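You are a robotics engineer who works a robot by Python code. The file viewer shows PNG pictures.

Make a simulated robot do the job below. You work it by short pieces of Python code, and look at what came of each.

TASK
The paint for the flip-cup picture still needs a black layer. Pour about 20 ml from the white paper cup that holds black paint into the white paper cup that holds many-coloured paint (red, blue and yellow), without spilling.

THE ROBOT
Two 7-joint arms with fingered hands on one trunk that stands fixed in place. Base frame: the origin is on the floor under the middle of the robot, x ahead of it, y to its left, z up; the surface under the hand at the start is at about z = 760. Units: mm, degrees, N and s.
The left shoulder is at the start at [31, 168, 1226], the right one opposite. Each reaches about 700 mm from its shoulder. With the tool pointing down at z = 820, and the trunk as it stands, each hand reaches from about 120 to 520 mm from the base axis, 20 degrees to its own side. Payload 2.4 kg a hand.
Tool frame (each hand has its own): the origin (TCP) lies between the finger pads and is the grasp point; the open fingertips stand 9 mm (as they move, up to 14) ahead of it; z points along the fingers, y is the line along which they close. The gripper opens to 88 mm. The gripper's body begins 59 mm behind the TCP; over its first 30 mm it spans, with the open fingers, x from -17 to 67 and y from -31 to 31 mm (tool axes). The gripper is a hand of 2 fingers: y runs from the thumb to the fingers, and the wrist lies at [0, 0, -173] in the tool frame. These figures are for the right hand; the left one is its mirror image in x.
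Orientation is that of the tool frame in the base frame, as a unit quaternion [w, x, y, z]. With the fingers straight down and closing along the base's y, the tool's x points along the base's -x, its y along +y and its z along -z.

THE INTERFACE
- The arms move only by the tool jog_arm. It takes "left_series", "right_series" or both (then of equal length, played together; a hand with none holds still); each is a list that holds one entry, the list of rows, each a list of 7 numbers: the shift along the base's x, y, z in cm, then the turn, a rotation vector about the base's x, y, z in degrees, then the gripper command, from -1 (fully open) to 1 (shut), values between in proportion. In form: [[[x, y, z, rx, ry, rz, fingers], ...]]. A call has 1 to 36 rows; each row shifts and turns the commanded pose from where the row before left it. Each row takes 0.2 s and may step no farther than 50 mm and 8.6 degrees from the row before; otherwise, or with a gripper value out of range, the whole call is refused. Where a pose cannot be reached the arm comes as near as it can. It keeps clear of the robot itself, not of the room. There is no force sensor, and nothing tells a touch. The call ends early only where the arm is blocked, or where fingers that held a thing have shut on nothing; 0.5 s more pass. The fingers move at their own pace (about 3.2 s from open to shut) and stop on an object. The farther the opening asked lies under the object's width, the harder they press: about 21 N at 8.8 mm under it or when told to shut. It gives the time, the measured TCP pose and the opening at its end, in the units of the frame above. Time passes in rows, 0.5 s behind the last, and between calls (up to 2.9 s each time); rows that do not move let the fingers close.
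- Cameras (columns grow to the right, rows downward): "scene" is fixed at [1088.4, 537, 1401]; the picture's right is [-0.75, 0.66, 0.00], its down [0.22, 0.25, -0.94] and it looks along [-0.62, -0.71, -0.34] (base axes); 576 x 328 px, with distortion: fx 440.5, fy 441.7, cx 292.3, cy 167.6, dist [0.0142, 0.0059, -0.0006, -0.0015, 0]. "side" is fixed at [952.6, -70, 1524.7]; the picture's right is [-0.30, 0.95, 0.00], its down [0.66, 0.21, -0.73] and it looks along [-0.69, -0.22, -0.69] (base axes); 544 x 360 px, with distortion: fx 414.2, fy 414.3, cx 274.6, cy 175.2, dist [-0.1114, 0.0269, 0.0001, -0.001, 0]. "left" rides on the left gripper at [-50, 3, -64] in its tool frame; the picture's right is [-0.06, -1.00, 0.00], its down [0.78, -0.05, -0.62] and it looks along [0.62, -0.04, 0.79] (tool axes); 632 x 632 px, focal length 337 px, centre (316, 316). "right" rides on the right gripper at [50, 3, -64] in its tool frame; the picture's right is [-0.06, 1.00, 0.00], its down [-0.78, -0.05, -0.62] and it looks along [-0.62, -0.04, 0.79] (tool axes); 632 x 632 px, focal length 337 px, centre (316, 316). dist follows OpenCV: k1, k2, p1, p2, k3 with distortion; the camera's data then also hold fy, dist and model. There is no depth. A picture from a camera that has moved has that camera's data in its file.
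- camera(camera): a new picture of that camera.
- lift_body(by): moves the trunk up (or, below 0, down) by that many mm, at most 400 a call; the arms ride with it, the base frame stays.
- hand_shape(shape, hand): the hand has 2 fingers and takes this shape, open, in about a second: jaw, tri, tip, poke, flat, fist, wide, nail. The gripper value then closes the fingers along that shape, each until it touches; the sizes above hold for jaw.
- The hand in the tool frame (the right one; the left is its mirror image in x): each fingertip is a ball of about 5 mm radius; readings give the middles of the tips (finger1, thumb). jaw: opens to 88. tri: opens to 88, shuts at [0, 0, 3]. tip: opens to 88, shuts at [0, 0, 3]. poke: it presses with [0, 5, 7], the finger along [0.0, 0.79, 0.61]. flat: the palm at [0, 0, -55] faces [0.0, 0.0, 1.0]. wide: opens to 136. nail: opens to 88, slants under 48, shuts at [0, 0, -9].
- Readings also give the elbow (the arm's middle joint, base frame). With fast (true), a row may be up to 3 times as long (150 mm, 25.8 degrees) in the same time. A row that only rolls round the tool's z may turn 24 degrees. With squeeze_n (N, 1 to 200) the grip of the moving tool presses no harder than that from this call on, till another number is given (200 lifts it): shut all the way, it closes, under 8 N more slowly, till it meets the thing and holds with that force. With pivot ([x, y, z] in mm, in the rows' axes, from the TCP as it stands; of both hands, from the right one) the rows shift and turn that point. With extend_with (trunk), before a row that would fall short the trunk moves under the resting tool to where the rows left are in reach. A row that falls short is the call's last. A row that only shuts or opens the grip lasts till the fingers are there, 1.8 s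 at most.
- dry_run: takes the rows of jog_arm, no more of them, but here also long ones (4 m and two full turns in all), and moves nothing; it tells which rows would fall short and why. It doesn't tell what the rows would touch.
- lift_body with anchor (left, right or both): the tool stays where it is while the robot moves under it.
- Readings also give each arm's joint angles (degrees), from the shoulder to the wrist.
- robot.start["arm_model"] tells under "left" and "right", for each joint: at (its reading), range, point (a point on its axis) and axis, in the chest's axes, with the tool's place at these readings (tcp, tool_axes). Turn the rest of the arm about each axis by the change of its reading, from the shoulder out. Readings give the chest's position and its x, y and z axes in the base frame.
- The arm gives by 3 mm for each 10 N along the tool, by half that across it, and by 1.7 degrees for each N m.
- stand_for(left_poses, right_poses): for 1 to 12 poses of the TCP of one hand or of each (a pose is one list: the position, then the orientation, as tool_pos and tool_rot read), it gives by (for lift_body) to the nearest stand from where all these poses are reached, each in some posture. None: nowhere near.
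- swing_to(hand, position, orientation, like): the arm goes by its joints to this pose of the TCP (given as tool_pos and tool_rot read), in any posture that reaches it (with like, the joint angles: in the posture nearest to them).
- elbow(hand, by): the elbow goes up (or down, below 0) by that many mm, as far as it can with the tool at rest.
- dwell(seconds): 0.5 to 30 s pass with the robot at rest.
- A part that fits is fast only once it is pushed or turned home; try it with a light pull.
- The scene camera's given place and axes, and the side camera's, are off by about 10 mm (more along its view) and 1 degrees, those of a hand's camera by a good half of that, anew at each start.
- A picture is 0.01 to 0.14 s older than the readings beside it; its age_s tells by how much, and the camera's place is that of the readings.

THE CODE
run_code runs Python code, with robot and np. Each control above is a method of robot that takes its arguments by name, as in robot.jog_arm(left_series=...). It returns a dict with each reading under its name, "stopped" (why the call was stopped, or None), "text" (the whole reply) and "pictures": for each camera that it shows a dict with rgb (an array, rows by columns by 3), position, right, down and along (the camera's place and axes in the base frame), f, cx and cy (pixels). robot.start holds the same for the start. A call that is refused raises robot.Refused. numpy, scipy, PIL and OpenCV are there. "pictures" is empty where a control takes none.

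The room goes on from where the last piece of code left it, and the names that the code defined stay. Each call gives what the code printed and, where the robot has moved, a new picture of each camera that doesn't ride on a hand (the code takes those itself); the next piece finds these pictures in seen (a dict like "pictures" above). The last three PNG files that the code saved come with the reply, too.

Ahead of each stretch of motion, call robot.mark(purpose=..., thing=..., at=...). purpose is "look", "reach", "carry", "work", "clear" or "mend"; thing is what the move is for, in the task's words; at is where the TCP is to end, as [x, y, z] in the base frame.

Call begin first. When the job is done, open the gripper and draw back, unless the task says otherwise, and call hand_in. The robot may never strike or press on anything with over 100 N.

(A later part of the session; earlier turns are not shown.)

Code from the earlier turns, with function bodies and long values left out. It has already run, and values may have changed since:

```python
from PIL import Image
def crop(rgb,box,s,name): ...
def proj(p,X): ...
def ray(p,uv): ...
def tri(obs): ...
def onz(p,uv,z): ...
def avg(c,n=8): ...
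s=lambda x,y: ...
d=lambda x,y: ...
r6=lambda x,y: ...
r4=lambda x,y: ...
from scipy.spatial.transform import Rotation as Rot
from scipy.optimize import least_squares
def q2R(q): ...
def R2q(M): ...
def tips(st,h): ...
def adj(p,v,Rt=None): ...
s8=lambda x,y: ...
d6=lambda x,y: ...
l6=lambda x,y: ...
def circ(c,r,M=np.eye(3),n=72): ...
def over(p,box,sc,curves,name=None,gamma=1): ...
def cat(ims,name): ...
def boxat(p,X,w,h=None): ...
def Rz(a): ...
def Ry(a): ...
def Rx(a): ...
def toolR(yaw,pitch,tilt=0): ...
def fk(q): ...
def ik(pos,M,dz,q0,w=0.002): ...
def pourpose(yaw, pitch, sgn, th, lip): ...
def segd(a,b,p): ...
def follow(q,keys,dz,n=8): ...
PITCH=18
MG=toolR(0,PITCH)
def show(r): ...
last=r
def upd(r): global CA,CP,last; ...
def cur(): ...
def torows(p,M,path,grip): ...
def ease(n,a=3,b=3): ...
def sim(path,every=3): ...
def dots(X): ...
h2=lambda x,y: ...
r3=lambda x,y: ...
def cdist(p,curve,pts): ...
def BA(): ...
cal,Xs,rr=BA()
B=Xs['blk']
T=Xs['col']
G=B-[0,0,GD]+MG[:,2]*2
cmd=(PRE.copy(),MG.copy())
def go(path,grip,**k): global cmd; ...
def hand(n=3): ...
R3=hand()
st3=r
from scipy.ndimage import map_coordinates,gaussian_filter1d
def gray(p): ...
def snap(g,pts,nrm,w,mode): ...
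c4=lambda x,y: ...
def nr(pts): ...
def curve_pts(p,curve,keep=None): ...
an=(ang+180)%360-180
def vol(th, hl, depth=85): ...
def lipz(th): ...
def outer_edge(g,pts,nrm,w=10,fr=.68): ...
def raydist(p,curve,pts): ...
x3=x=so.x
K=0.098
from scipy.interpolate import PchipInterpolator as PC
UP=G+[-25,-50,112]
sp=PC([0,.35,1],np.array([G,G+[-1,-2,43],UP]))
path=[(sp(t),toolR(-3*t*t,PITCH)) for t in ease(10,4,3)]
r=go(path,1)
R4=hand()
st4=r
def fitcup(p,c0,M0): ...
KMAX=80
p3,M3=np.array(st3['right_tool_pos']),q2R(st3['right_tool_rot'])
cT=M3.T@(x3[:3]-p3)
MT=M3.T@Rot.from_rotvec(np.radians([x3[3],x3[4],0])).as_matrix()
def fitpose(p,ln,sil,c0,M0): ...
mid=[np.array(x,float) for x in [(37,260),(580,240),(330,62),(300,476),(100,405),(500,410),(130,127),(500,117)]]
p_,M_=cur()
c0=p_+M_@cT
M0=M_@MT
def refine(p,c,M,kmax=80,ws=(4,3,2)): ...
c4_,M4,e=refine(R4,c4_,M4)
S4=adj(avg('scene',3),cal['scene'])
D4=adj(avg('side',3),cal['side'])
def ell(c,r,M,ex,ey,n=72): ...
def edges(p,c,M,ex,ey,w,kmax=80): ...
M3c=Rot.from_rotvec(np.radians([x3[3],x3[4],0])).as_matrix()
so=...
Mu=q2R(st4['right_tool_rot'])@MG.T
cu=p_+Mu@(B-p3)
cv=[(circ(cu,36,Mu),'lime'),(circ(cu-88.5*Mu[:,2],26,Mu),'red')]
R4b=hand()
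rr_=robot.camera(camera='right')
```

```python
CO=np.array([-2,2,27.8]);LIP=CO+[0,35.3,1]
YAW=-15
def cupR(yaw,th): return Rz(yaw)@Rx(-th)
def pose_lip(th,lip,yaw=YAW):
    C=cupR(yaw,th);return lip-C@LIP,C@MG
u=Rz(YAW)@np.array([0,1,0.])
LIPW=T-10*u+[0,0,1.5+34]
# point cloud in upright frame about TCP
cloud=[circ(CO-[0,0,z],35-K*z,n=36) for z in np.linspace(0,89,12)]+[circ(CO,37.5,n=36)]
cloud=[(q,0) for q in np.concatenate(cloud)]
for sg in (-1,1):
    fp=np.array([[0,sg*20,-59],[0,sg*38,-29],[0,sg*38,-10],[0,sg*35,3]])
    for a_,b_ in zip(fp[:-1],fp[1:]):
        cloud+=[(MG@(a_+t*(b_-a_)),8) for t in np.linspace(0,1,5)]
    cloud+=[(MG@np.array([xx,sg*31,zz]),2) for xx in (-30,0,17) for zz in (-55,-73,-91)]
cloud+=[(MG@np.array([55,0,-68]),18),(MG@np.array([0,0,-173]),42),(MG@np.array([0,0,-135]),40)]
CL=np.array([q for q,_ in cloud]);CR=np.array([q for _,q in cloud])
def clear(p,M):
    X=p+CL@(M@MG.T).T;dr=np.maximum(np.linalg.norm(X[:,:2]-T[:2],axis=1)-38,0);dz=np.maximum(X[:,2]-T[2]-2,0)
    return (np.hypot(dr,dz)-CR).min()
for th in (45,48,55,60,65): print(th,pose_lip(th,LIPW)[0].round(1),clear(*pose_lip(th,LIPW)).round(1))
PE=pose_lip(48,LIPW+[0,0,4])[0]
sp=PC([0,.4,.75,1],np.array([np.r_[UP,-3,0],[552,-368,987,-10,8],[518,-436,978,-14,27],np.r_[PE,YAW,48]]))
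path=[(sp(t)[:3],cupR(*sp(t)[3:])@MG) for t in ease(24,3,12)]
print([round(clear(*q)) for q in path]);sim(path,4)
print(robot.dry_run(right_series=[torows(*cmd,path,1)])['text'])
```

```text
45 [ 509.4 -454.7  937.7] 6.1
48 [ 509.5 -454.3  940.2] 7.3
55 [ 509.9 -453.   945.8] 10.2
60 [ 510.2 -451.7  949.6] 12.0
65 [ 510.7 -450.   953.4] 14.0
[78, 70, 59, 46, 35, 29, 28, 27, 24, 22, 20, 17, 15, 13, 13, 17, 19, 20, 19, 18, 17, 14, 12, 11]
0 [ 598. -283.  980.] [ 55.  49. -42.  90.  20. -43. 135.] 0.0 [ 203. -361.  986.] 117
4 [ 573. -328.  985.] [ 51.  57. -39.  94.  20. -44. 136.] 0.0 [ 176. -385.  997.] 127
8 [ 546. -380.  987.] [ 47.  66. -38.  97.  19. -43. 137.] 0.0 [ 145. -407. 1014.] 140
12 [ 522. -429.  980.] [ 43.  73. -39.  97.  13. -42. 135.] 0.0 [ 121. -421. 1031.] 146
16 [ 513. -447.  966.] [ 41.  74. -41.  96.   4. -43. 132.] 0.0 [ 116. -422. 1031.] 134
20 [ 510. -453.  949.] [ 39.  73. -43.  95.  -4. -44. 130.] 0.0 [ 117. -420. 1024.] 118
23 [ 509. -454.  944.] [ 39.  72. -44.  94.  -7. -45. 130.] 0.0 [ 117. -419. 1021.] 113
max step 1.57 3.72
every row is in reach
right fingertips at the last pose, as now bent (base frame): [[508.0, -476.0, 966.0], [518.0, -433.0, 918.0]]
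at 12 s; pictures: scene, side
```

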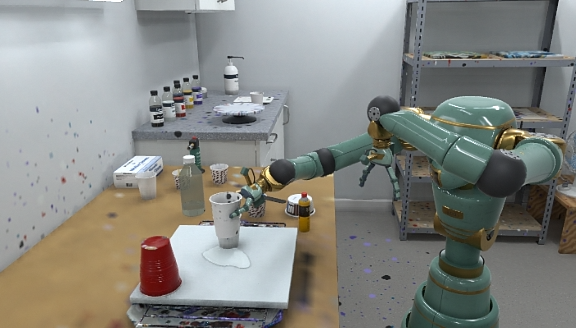

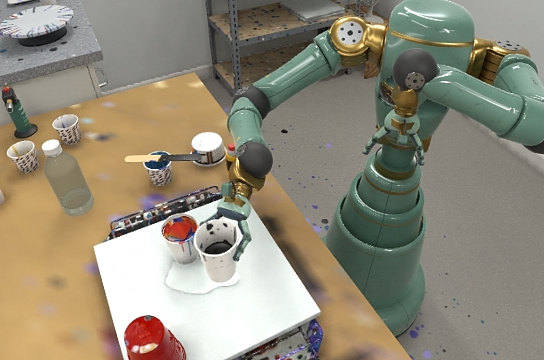

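```python
robot.mark(purpose='carry',thing='white paper cup that holds black paint',at=[float(v) for v in PE])
r=go(path,1,squeeze_n=5)
def look(name='a.png'):
    Rr=hand();Sx=adj(avg('scene',4),cal['scene']);Dx=adj(avg('side',4),cal['side'])
    p_,M_=cur();C=M_@MG.T
    print('lip-T',(p_+C@LIP-T).round(1),'tilt',np.degrees(np.arccos(C[2,2])).round(2))
    cv=[(circ(p_+C@CO,36,C,24),'lime'),(circ(T,36,n=24),'lime')]
    cat([over(p,boxat(p,T+[0,-20,30],80,96),10,cv) for p in (Sx,Dx)],'a.png')
    over(Rr,(0,0,632,632),2,cv,'b.png')
    return Rr,Sx,Dx,last
L5=look()
```

```text
max step 1.57 3.72
{'stopped': None, 'clock': 17.5, 'right_tool_pos': [509.5, -453.5, 944.5], 'right_tool_rot': [0.393, 0.765, 0.139, 0.491], 'right_grip_width': 52.7, 'right_fingertips': [[0.7, 30.2, 4.4], [-0.1, -35.1, 2.9]], 'right_joint angles': [39.3, 73.4, -44.7, 95.9, -6.3, -45.2, 130.9], 'right_elbow': [114.6, -419.9, 1023.2], 'chest position': [28.2, -1.6, 1095.7]}
lip-T [-2.7 -8.7 40.2] tilt 47.54
at 18 s; pictures: scene, side, a.png, b.png
```

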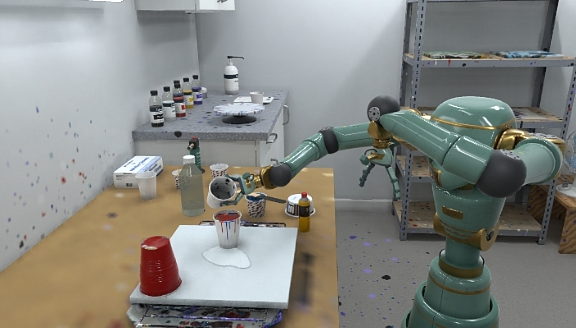

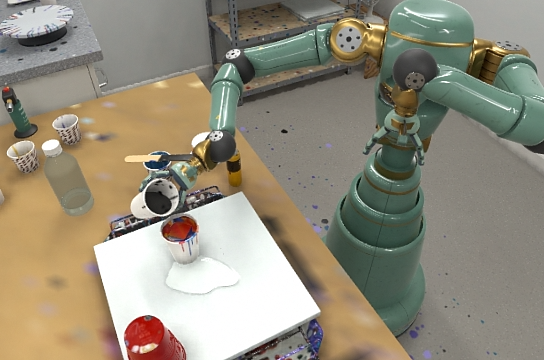

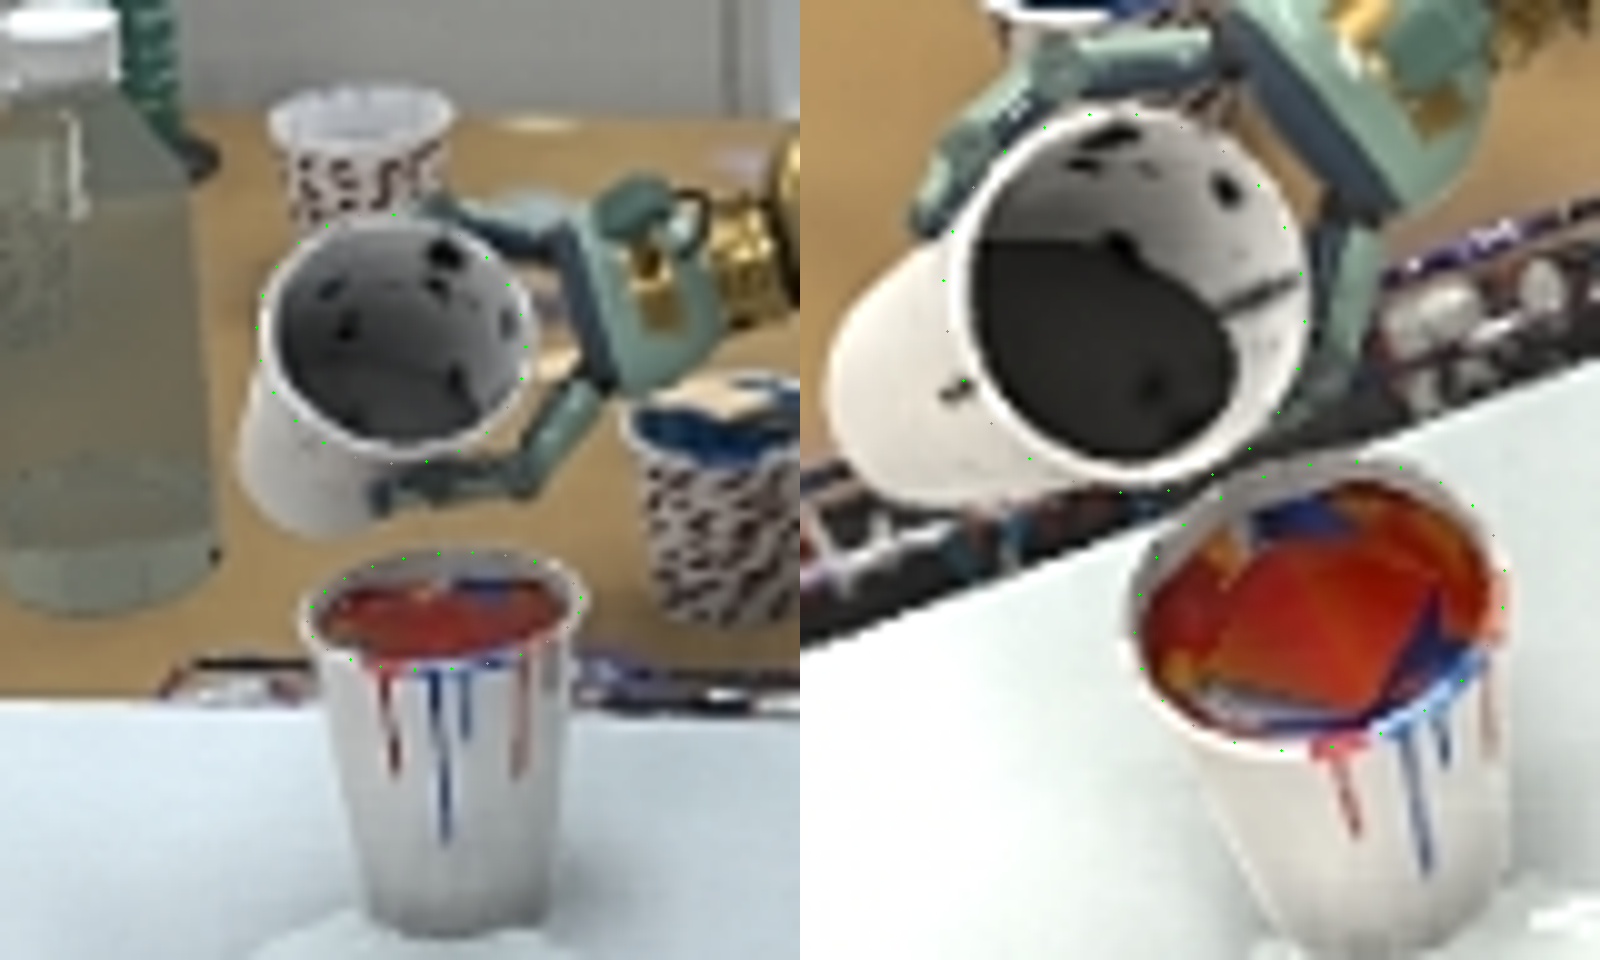

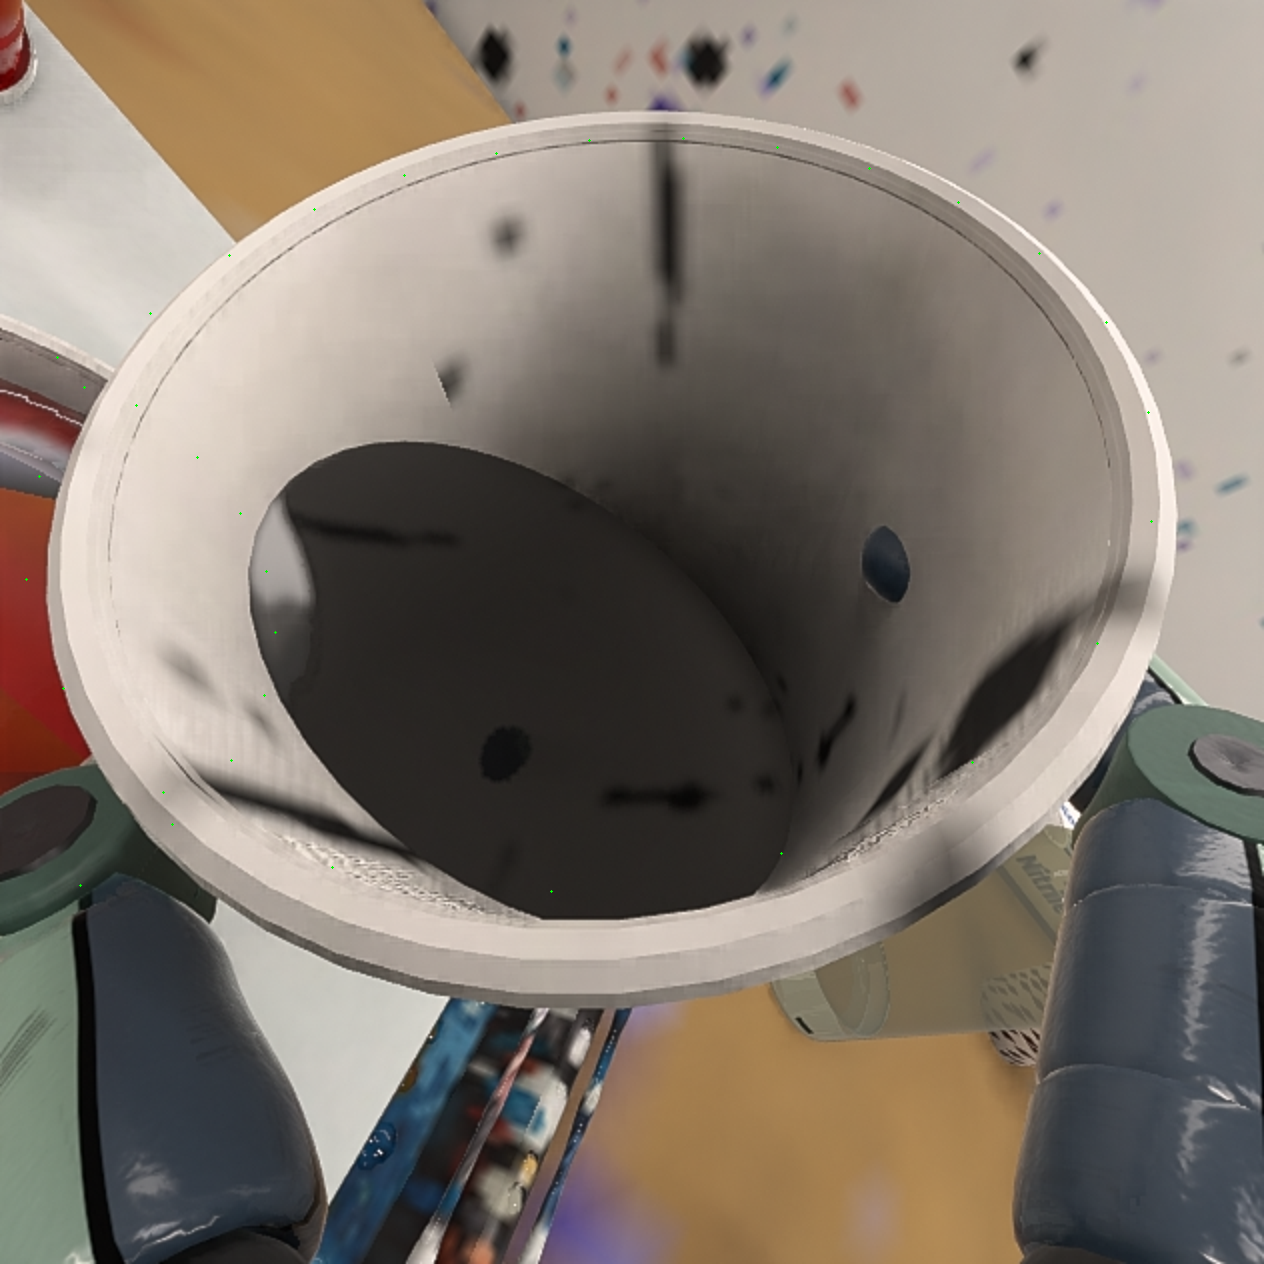

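```python
xc=np.array([-2.2,2.5,27.5,.4,-1.6,.05])
def fitell(Lk,x0):
    p,stt=Lk[0],Lk[3];C=q2R(stt['right_tool_rot'])@MG.T;tp=np.array(stt['right_tool_pos'])
    un=lambda x:(tp+C@x[:3],C@Rot.from_rotvec(np.radians([x[3],x[4],0])).as_matrix())
    x=x0.copy()
    for w in (5,3,2):
        ln,sil=edges(p,*un(x),x[5],-x[5],w,KMAX)
        def f(x):
            c,M=un(x)
            return np.r_[cdist(p,ell(c,33.83,M,x[5],-x[5],240),ln),6*(raydist(p,ell(c,36.0,M,x[5],-x[5],1500),sil)-1.5),x[3:5]*0.05]
        so=least_squares(f,x,loss='soft_l1',f_scale=.5);x=so.x
    print('fit',x.round(3),so.cost.round(1));return x,*un(x)
xc,c5,M5=fitell(L5,xc)
from scipy.optimize import brentq
def wallhit(p,uv,c,M,e):
    o=M.T@(p['position']-c);dd=M.T@ray(p,uv)
    def F(t):
        X=o+t*dd;ee=e*np.clip(1+X[2]/89,0,1);return np.hypot(X[0]/(1+ee),X[1]/(1-ee))-(34.0+K*X[2])
    t0=-o[2]/dd[2]
    t=brentq(F,t0,250);X=o+t*dd;return X,(M@X)[2]
for q in [(248,575),(262,515),(300,470),(360,446),(410,441),(500,455),(560,480),(660,548),(740,635),(790,740),(262,660),(310,745),(380,825),(480,892)]:
    try: X,h=wallhit(L5[0],h2(*q),c5,M5,xc[5]);print(q,X.round(1),round(h,2))
    except Exception as ex: print(q,ex)
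th5=np.degrees(np.arccos(M5[2,2]));print('tilt',th5,'lipz',lipz(th5))
for q in [(430,690),(470,592),(600,521),(680,519),(820,590),(870,720)]:
    X,h=wallhit(R3,h2(*q),p3+[-.85,1.2,29.15],np.eye(3),.023);print('R3',X.round(1))
cat([over(L5[0],(0,140,70,270),8,[(circ(T,36),'lime'),(circ(T-[0,0,8],33.2),'cyan'),(circ(T-[0,0,16],32.4),'yellow')]),over(L5[0],(280,220,460,470),4,[],gamma=.45)],'a.png')
```

```text
fit [-2.348  2.64  27.982 -0.391 -0.     0.045] 9.7
(248, 575) [ -4.   31.  -16.5] -34.05
(262, 515) [  2.4  31.2 -15.6] -33.63
(300, 470) [  9.5  29.9 -16.6] -33.36
(360, 446) [ 16.7  26.7 -20. ] -33.25
(410, 441) [ 21.4  23.2 -23.6] -33.02
(500, 455) [ 27.6  14.9 -31.8] -32.39
(560, 480) [ 29.7   8.1 -38.8] -32.07
(660, 548) [ 28.7  -5.6 -53.5] -31.66
(740, 635) [ 20.5 -18.3 -67.2] -31.44
(790, 740) [  5.6 -25.7 -77.2] -32.62
(262, 660) [-11.1  29.2 -19.5] -34.73
(310, 745) [-16.6  26.2 -25.3] -36.42
(380, 825) [-21.3  22.  -33.3] -38.66
(480, 892) f(a) and f(b) must have different signs
tilt 47.92991506431522 lipz -23.987688186746887
R3 [  1.9  28.7 -50.1]
R3 [ 16.3  24.3 -47.4]
R3 [ 29.1   5.6 -47.6]
R3 [ 28.8  -6.7 -47.8]
R3 [ 14.1 -25.5 -47.9]
R3 [ -5.9 -28.4 -48.4]
at 18 s; pictures: a.png
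```

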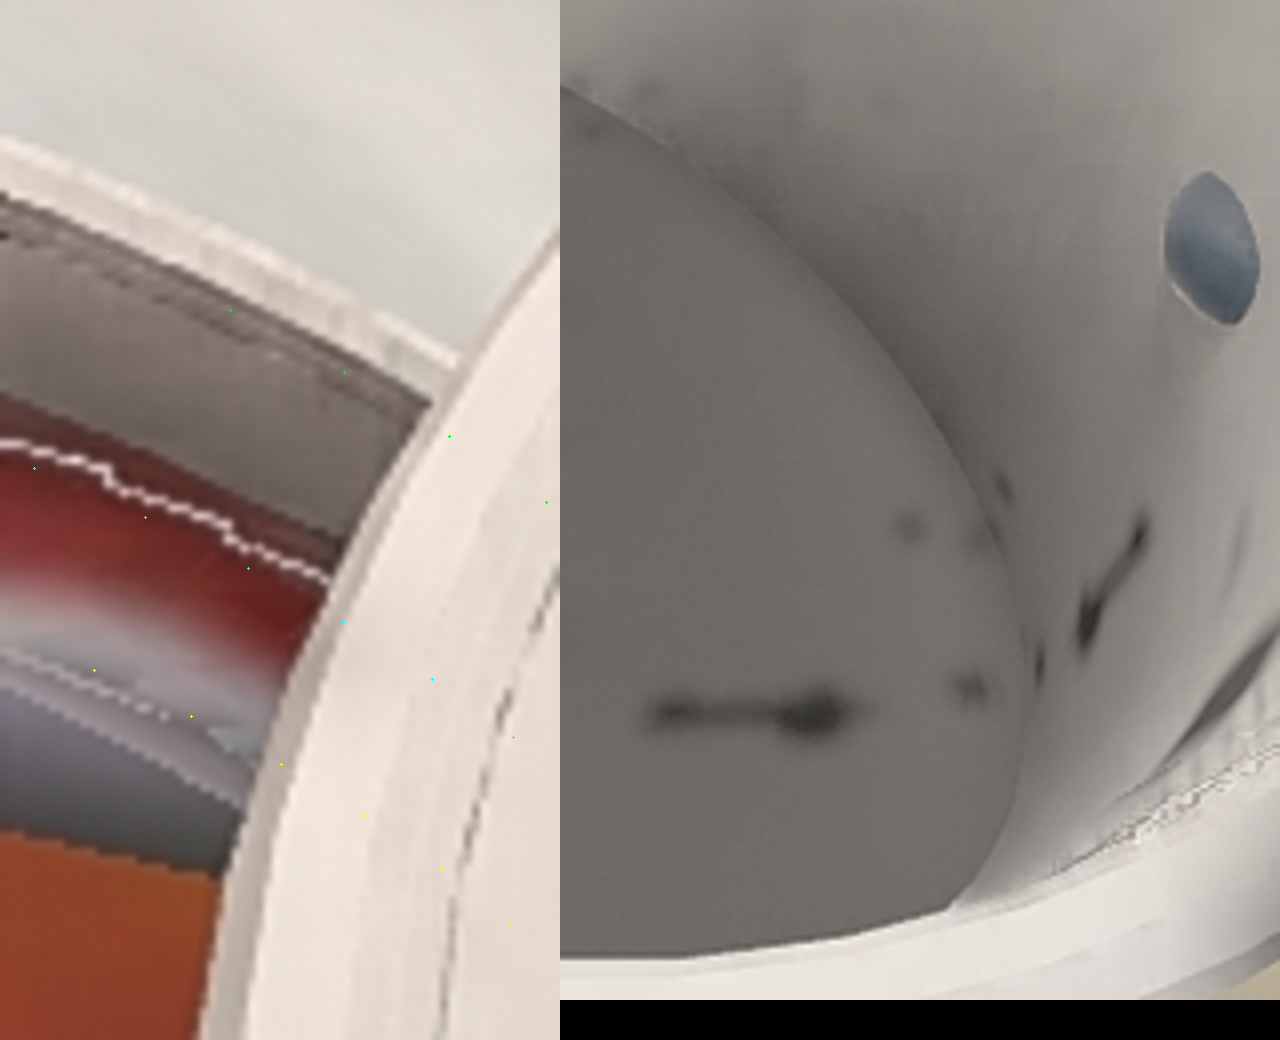

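```python
def lipz(th): return 1.5*np.cos(np.radians(th))-34.3*np.sin(np.radians(th))
for dep in [82,88]:
    V0=vol(.5,-48.4,dep);print(dep,V0.round(1),vol(47.9,-33.3,dep).round(1),[(th,round(float(V0-vol(th,lipz(th),dep)),1)) for th in range(54,66)])
V0=vol(.5,-48.4,85)
TH=brentq(lambda t:V0-vol(t,lipz(t),85)-15,50,70);print(TH)
LIPW=T-10*u+[0,0,33.5]
path=[pose_lip(48+t*(TH-48),LIPW+[0,0,6*(1-t)]) for t in ease(10,2,6)]
print([round(clear(*q)) for q in path])
robot.mark(purpose='work',thing='pour black paint into the white paper cup that holds many-coloured paint',at=[float(v) for v in path[-1][0]])
r=go(path,1)
import time
Q=[robot.camera(camera='right')['pictures']['right']['rgb']]
L6=look()
Q.append(robot.camera(camera='right')['pictures']['right']['rgb'])
Image.fromarray(np.hstack(Q)).save('c.png')
```

```text
82 80.6 81.9 [(54, -15.0), (55, -10.6), (56, -6.2), (57, -1.8), (58, 2.6), (59, 6.9), (60, 11.2), (61, 15.4), (62, 19.5), (63, 23.6), (64, 27.5), (65, 31.4)]
88 93.0 94.3 [(54, -15.0), (55, -10.6), (56, -6.1), (57, -1.4), (58, 3.4), (59, 8.1), (60, 12.9), (61, 17.6), (62, 22.3), (63, 26.9), (64, 31.4), (65, 35.8)]
60.6329628566447
[11, 11, 11, 11, 11, 11, 10, 10, 10, 10]
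max step 0.08 2.11
{'stopped': None, 'clock': 19.8, 'right_tool_pos': [509.8, -451.3, 948.7], 'right_tool_rot': [0.469, 0.732, 0.205, 0.449], 'right_grip_width': 52.6, 'right_fingertips': [[0.7, 30.2, 4.4], [-0.1, -35.1, 2.9]], 'right_joint angles': [40.6, 72.2, -46.5, 96.4, -11.3, -49.3, 121.8], 'right_elbow': [117.8, -418.2, 1022.7], 'chest position': [28.2, -1.6, 1095.7]}
lip-T [-3.3 -9.4 34.1] tilt 60.6
at 21 s; pictures: scene, side, a.png, b.png, c.png
```

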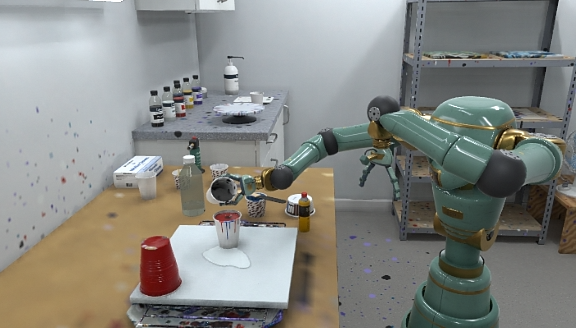

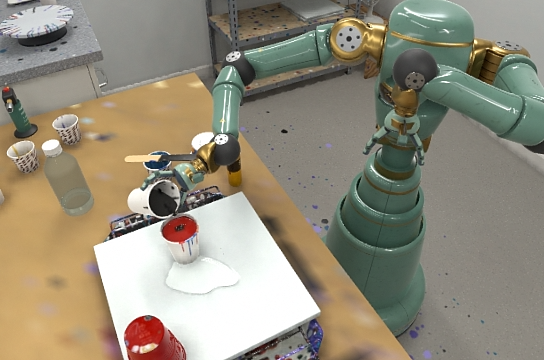

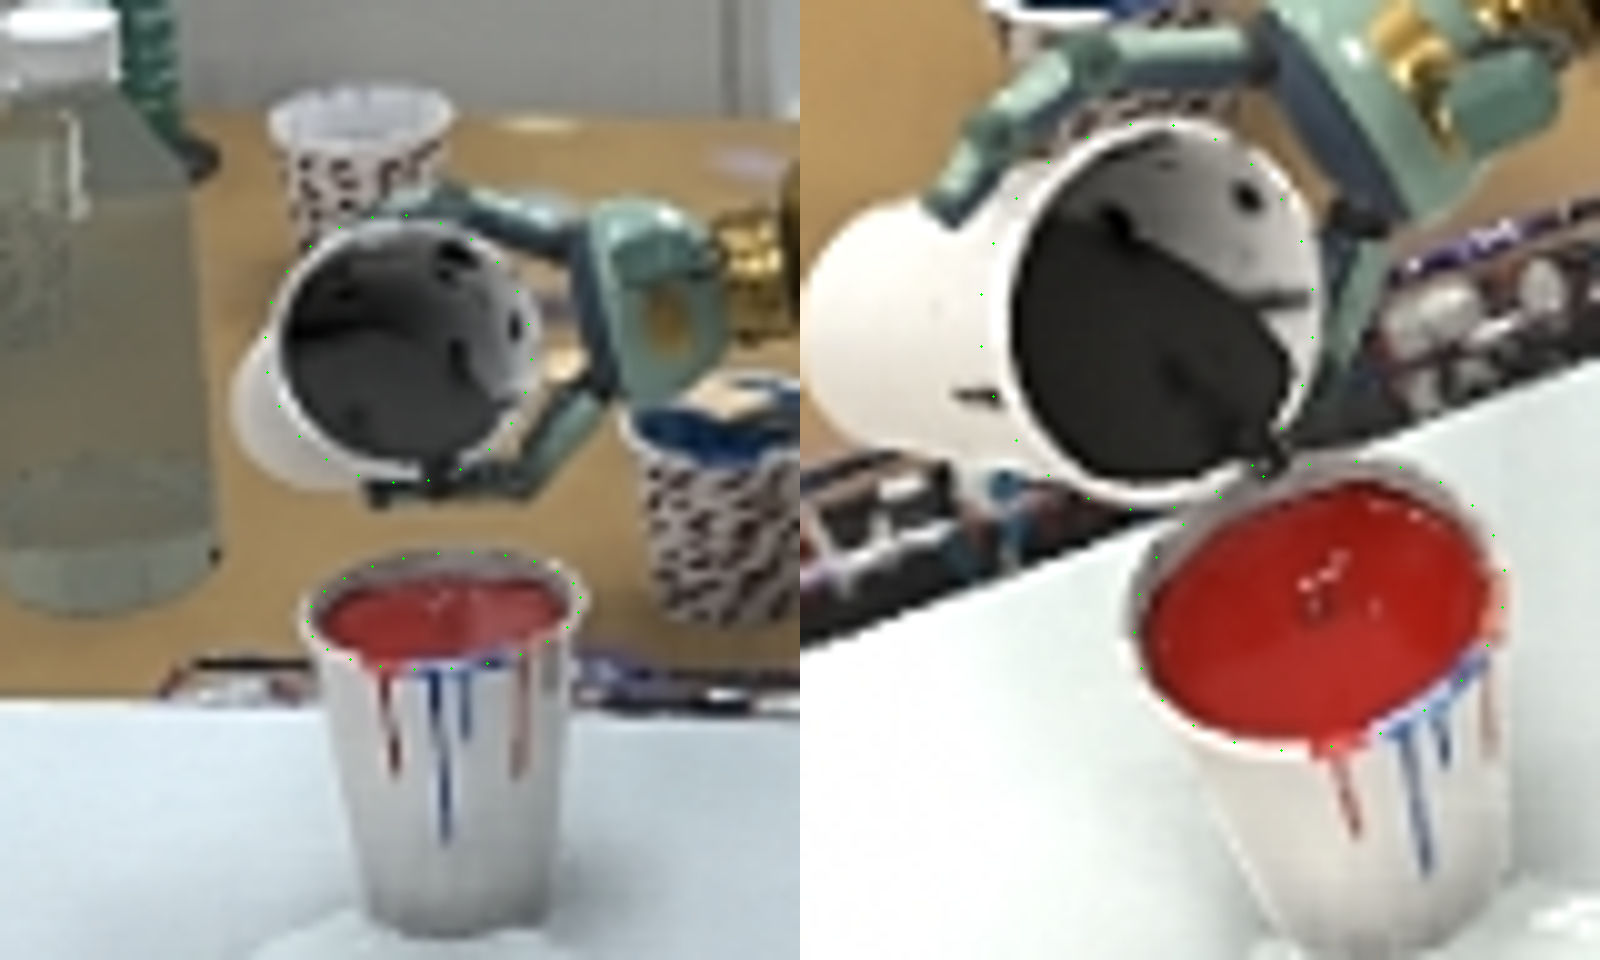

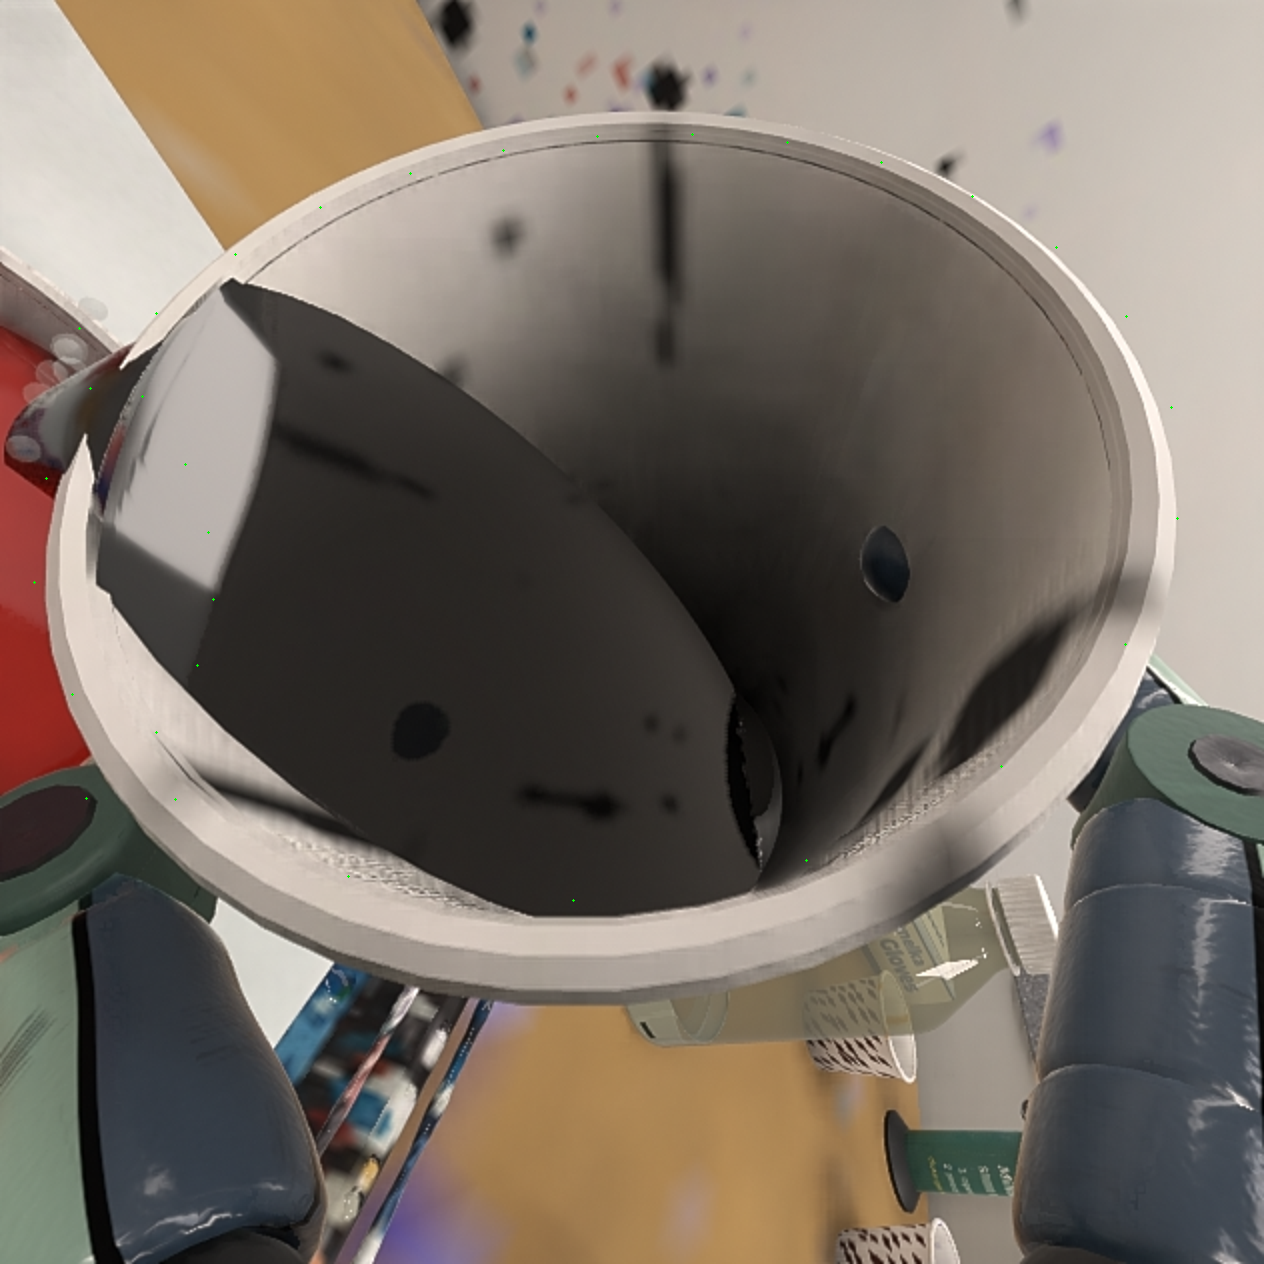

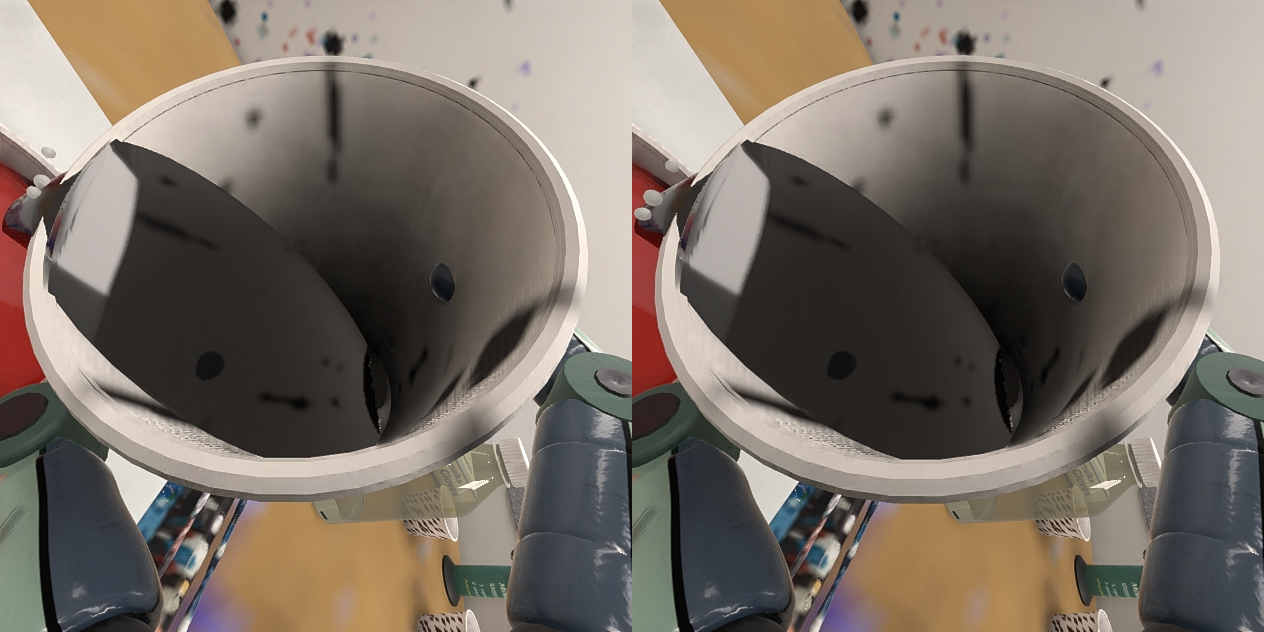

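```python
def cupnow(stt,x=None):
    x=xc if x is None else x
    C=q2R(stt['right_tool_rot'])@MG.T;tp=np.array(stt['right_tool_pos'])
    return tp+C@x[:3],C@Rot.from_rotvec(np.radians([x[3],x[4],0])).as_matrix()
def level(p,stt,cols=(135,150,170,190,210,245,260)):
    c,M=cupnow(stt);g=gray(p);o=[]
    for cx in cols:
        # scan down the wall for the paint edge
        v=gaussian_filter1d(g[:,cx-1:cx+2].mean(1),.8);dv=np.gradient(np.log(v));y0=int(135+0*(cx-135));i=y0+np.argmin(dv[y0:270])
        y=i+.5+.5*(dv[i-1]-dv[i+1])/(dv[i-1]-2*dv[i]+dv[i+1])
        X,h=wallhit(p,(cx+.5,y),c,M,xc[5]);o.append((cx,y,*X,h))
    o=np.array(o);th=np.degrees(np.arccos(M[2,2]));return th,o
np.set_printoptions(suppress=True,linewidth=150)
th,o=level(L5[0],L5[3],(150,170,190,210,245,260));print(th);print(o.round(2))
th,o=level(L6[0],L6[3]);print(th,lipz(th));print(o.round(2))
Rn=hand(1);th,o=level(Rn,last);print(o.round(2))
print([round(V0-vol(th,h,85),1) for h in o[:,-1]])
c6,M6=cupnow(last)
for q in [(735,692),(765,735),(782,795),(775,850),(762,875),(660,575),(700,635),(150,650),(190,690),(260,755)]:
    try: X,h=wallhit(L6[0],h2(*q),c6,M6,xc[5]);print(q,X.round(1),round(h,2))
    except Exception as ex: print(q,ex)
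cat([over(p,(0,110,90,270),6,[]) for p in (L5[0],L6[0],Rn)],'a.png')
```

```text
47.92991506431522
[[150.   236.62   9.33  29.94 -16.93 -33.57]
 [170.   225.95  14.55  27.9  -18.88 -33.37]
 [190.   221.59  18.74  25.35 -21.47 -33.21]
 [210.   221.38  22.24  22.36 -24.61 -33.1 ]
 [245.   227.69  26.97  15.96 -31.24 -32.79]
 [260.   232.69  28.42  12.76 -34.53 -32.62]]
60.99358469094573 -29.27023252962149
[[135.   145.53  16.9   28.32  -2.62 -26.12]
 [150.   150.49  18.75  27.11  -4.69 -26.08]
 [170.   158.79  21.08  25.27  -7.87 -26.02]
 [190.   169.71  23.18  23.17 -11.72 -26.06]
 [210.   181.62  25.16  20.72 -16.07 -26.03]
 [245.   205.76  28.07  15.43 -25.26 -25.88]
 [260.   217.61  29.    12.72 -29.96 -25.79]]
[[135.   146.58  16.89  28.31  -2.79 -26.2 ]
 [150.   151.64  18.72  27.11  -4.88 -26.17]
 [170.   159.78  21.06  25.26  -8.05 -26.1 ]
 [190.   170.42  23.18  23.16 -11.86 -26.12]
 [210.   182.32  25.14  20.71 -16.22 -26.1 ]
 [245.   206.37  28.05  15.42 -25.41 -25.95]
 [260.   218.08  28.98  12.71 -30.08 -25.85]]
[np.float64(1.5), np.float64(1.3), np.float64(1.0), np.float64(1.1), np.float64(1.0), np.float64(0.2), np.float64(-0.3)]
(735, 692) [ 19.2 -17.1 -84.6] -26.22
(765, 735) [ 12.2 -22.1 -89. ] -23.83
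(782, 795) [  2.6 -24.6 -94.7] -24.42
(775, 850) [  -4.7  -23.3 -104.3] -30.18
(762, 875) f(a) and f(b) must have different signs
(660, 575) [ 28.2  -4.3 -59.7] -25.33
(700, 635) [ 24.7 -10.8 -73. ] -26.09
(150, 650) [-19.   26.9  -5.3] -25.98
(190, 690) [-20.2  25.8  -8.3] -26.48
(260, 755) [-22.4  23.6 -13.9] -27.23
at 24 s; pictures: a.png
```

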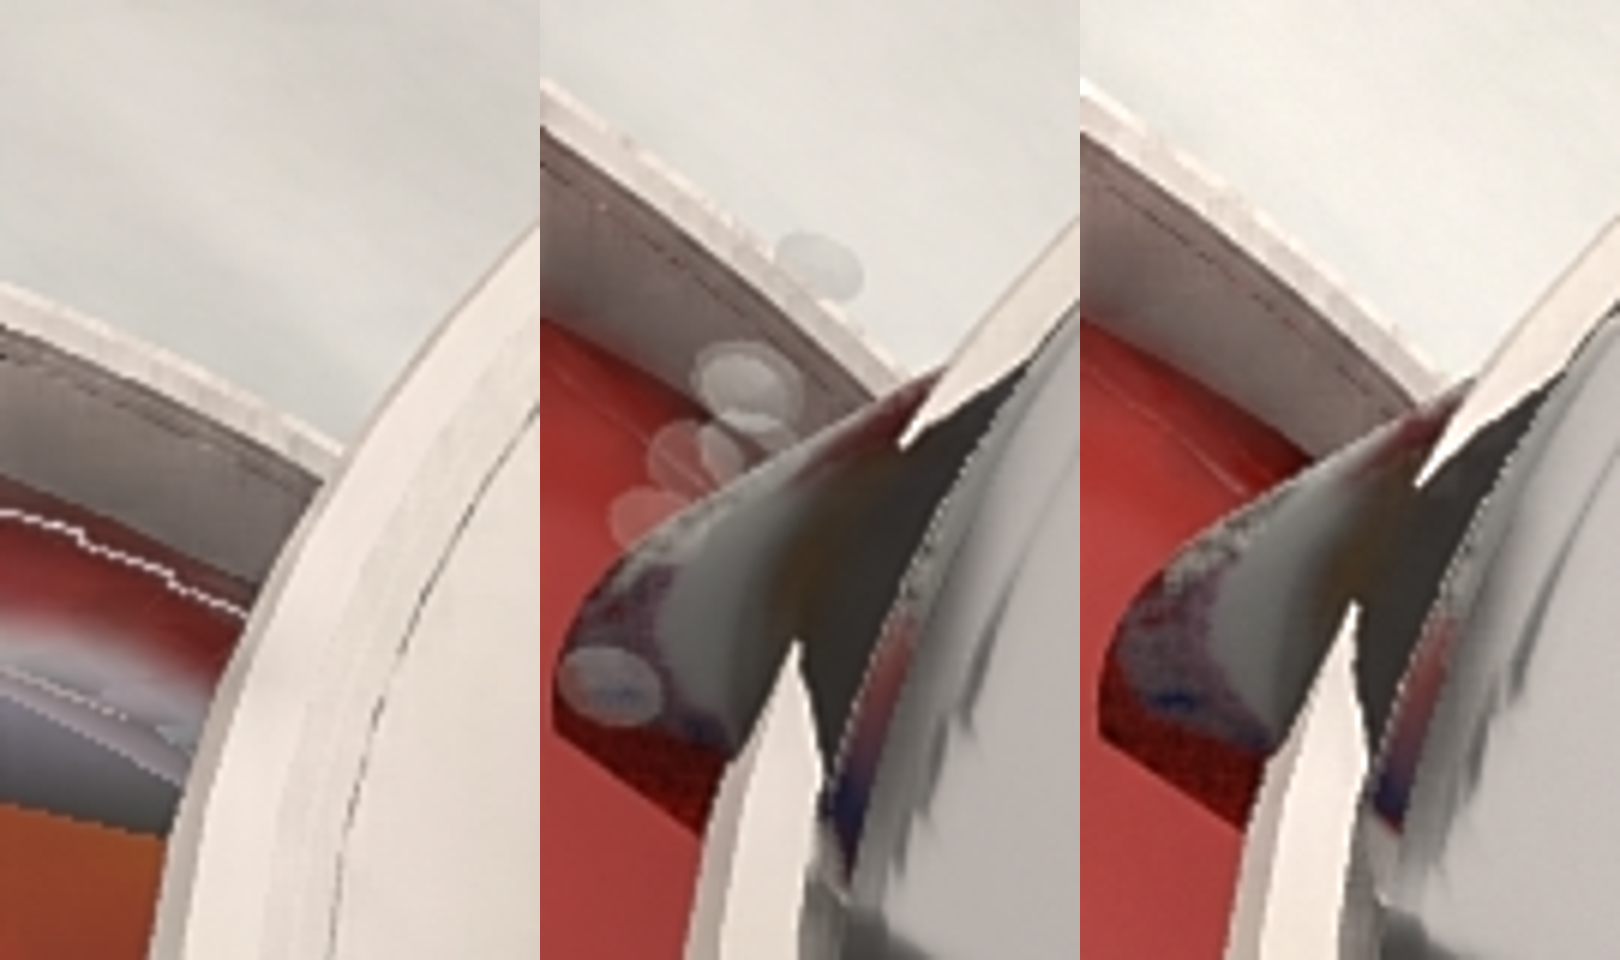

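```python
def thit(p,uv):
    o=p['position']-T;dd=ray(p,uv)
    F=lambda t:np.hypot(*(o+t*dd)[:2])-(34+K*(o+t*dd)[2])
    t0=-(o[:2]@dd[:2])/(dd[:2]@dd[:2]);return (o+brentq(F,t0,300)*dd)[2]
def pk(dv,i): return i+.5+.5*(dv[i-1]-dv[i+1])/(dv[i-1]-2*dv[i]+dv[i+1])
def tlevel(p,cols=(3,8,13,18)):
    a=p['rgb'].astype(float);o=[]
    for cx in cols:
        col=a[:,cx-1:cx+2].mean(1);rd=gaussian_filter1d((col[:,0]-col[:,1])/(col[:,0]+col[:,1]+10),.7)
        j=80+np.nonzero(rd[80:260]>.22)[0][0];dv=np.gradient(rd);i=j-3+np.argmax(dv[j-3:j+3]);y=pk(dv,i)
        gv=np.gradient(gaussian_filter1d(col[:,1],.7));k=i-45+np.argmin(gv[i-45:i-4]);yr=pk(gv,k)
        o.append((thit(p,(cx+.5,y)),thit(p,(cx+.5,yr))))
    o=np.median(np.array([(a_,b_,a_-b_) for a_,b_ in o]),0);return o.round(2)
def svol(p,stt):
    th,o=level(p,stt,(190,200,210,245));h=np.median(o[:,-1]);return round(th,2),round(h,2),round(h-lipz(th),2),round(vol(th,h,85),2)
def rep(nm,p,stt):
    a_=svol(p,stt)
    try:b_=tlevel(p)
    except Exception as ex:b_=None
    print(nm,[float(v) for v in a_],b_);return a_,b_
rep('L5',L5[0],L5[3]);rep('Q0',dict(L6[0],rgb=Q[0]),last);rep('Q1',dict(L6[0],rgb=Q[1]),last);rep('Rn',Rn,last);rep('now',hand(1),last)
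TH2=64.6
path=[pose_lip(TH+t*(TH2-TH),LIPW) for t in ease(4,1,1)]
robot.mark(purpose='work',thing='pour black paint into the white paper cup that holds many-coloured paint',at=[float(v) for v in path[-1][0]])
r=go(path,1);H=[hand(1)];rep(r['clock'],H[-1],last)
r=robot.dwell(seconds=1);upd(r);H.append(hand(1));rep(r['clock'],H[-1],last)
Sx=adj(avg('scene',1),cal['scene']);Dx=adj(avg('side',1),cal['side'])
cat([over(p,boxat(p,T+[0,-20,30],80,96),10,[]) for p in (Sx,Dx)],'a.png')
Image.fromarray(np.hstack([h['rgb'] for h in H])).save('b.png')
```

```text
L5 [47.93, -33.14, -8.68, 88.78] [-5.38  2.59 -7.97]
Q0 [60.99, -26.04, 3.23, 86.16] [-5.17  2.   -7.17]
Q1 [60.99, -26.08, 3.19, 85.96] [-5.18  1.99 -7.17]
Rn [60.99, -26.11, 3.16, 85.81] [-5.04  2.12 -7.15]
now [60.99, -26.17, 3.1, 85.52] [-5.02  2.12 -7.15]
max step 0.11 1.32
{'stopped': None, 'clock': 27.8, 'right_tool_pos': [510.7, -450.7, 950.1], 'right_tool_rot': [0.492, 0.718, 0.223, 0.438], 'right_grip_width': 52.6, 'right_fingertips': [[0.7, 30.2, 4.4], [-0.1, -35.1, 2.9]], 'right_joint angles': [41.0, 71.8, -47.1, 96.5, -13.3, -50.5, 119.0], 'right_elbow': [121.6, -416.7, 1021.3], 'chest position': [28.2, -1.6, 1095.7]}
27.8 [64.9, -23.01, 7.42, 89.75] None
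28.8 [65.15, -24.45, 6.04, 81.54] [-17.87 -11.32  -5.31]
at 29 s; pictures: scene, side, a.png, b.png
```

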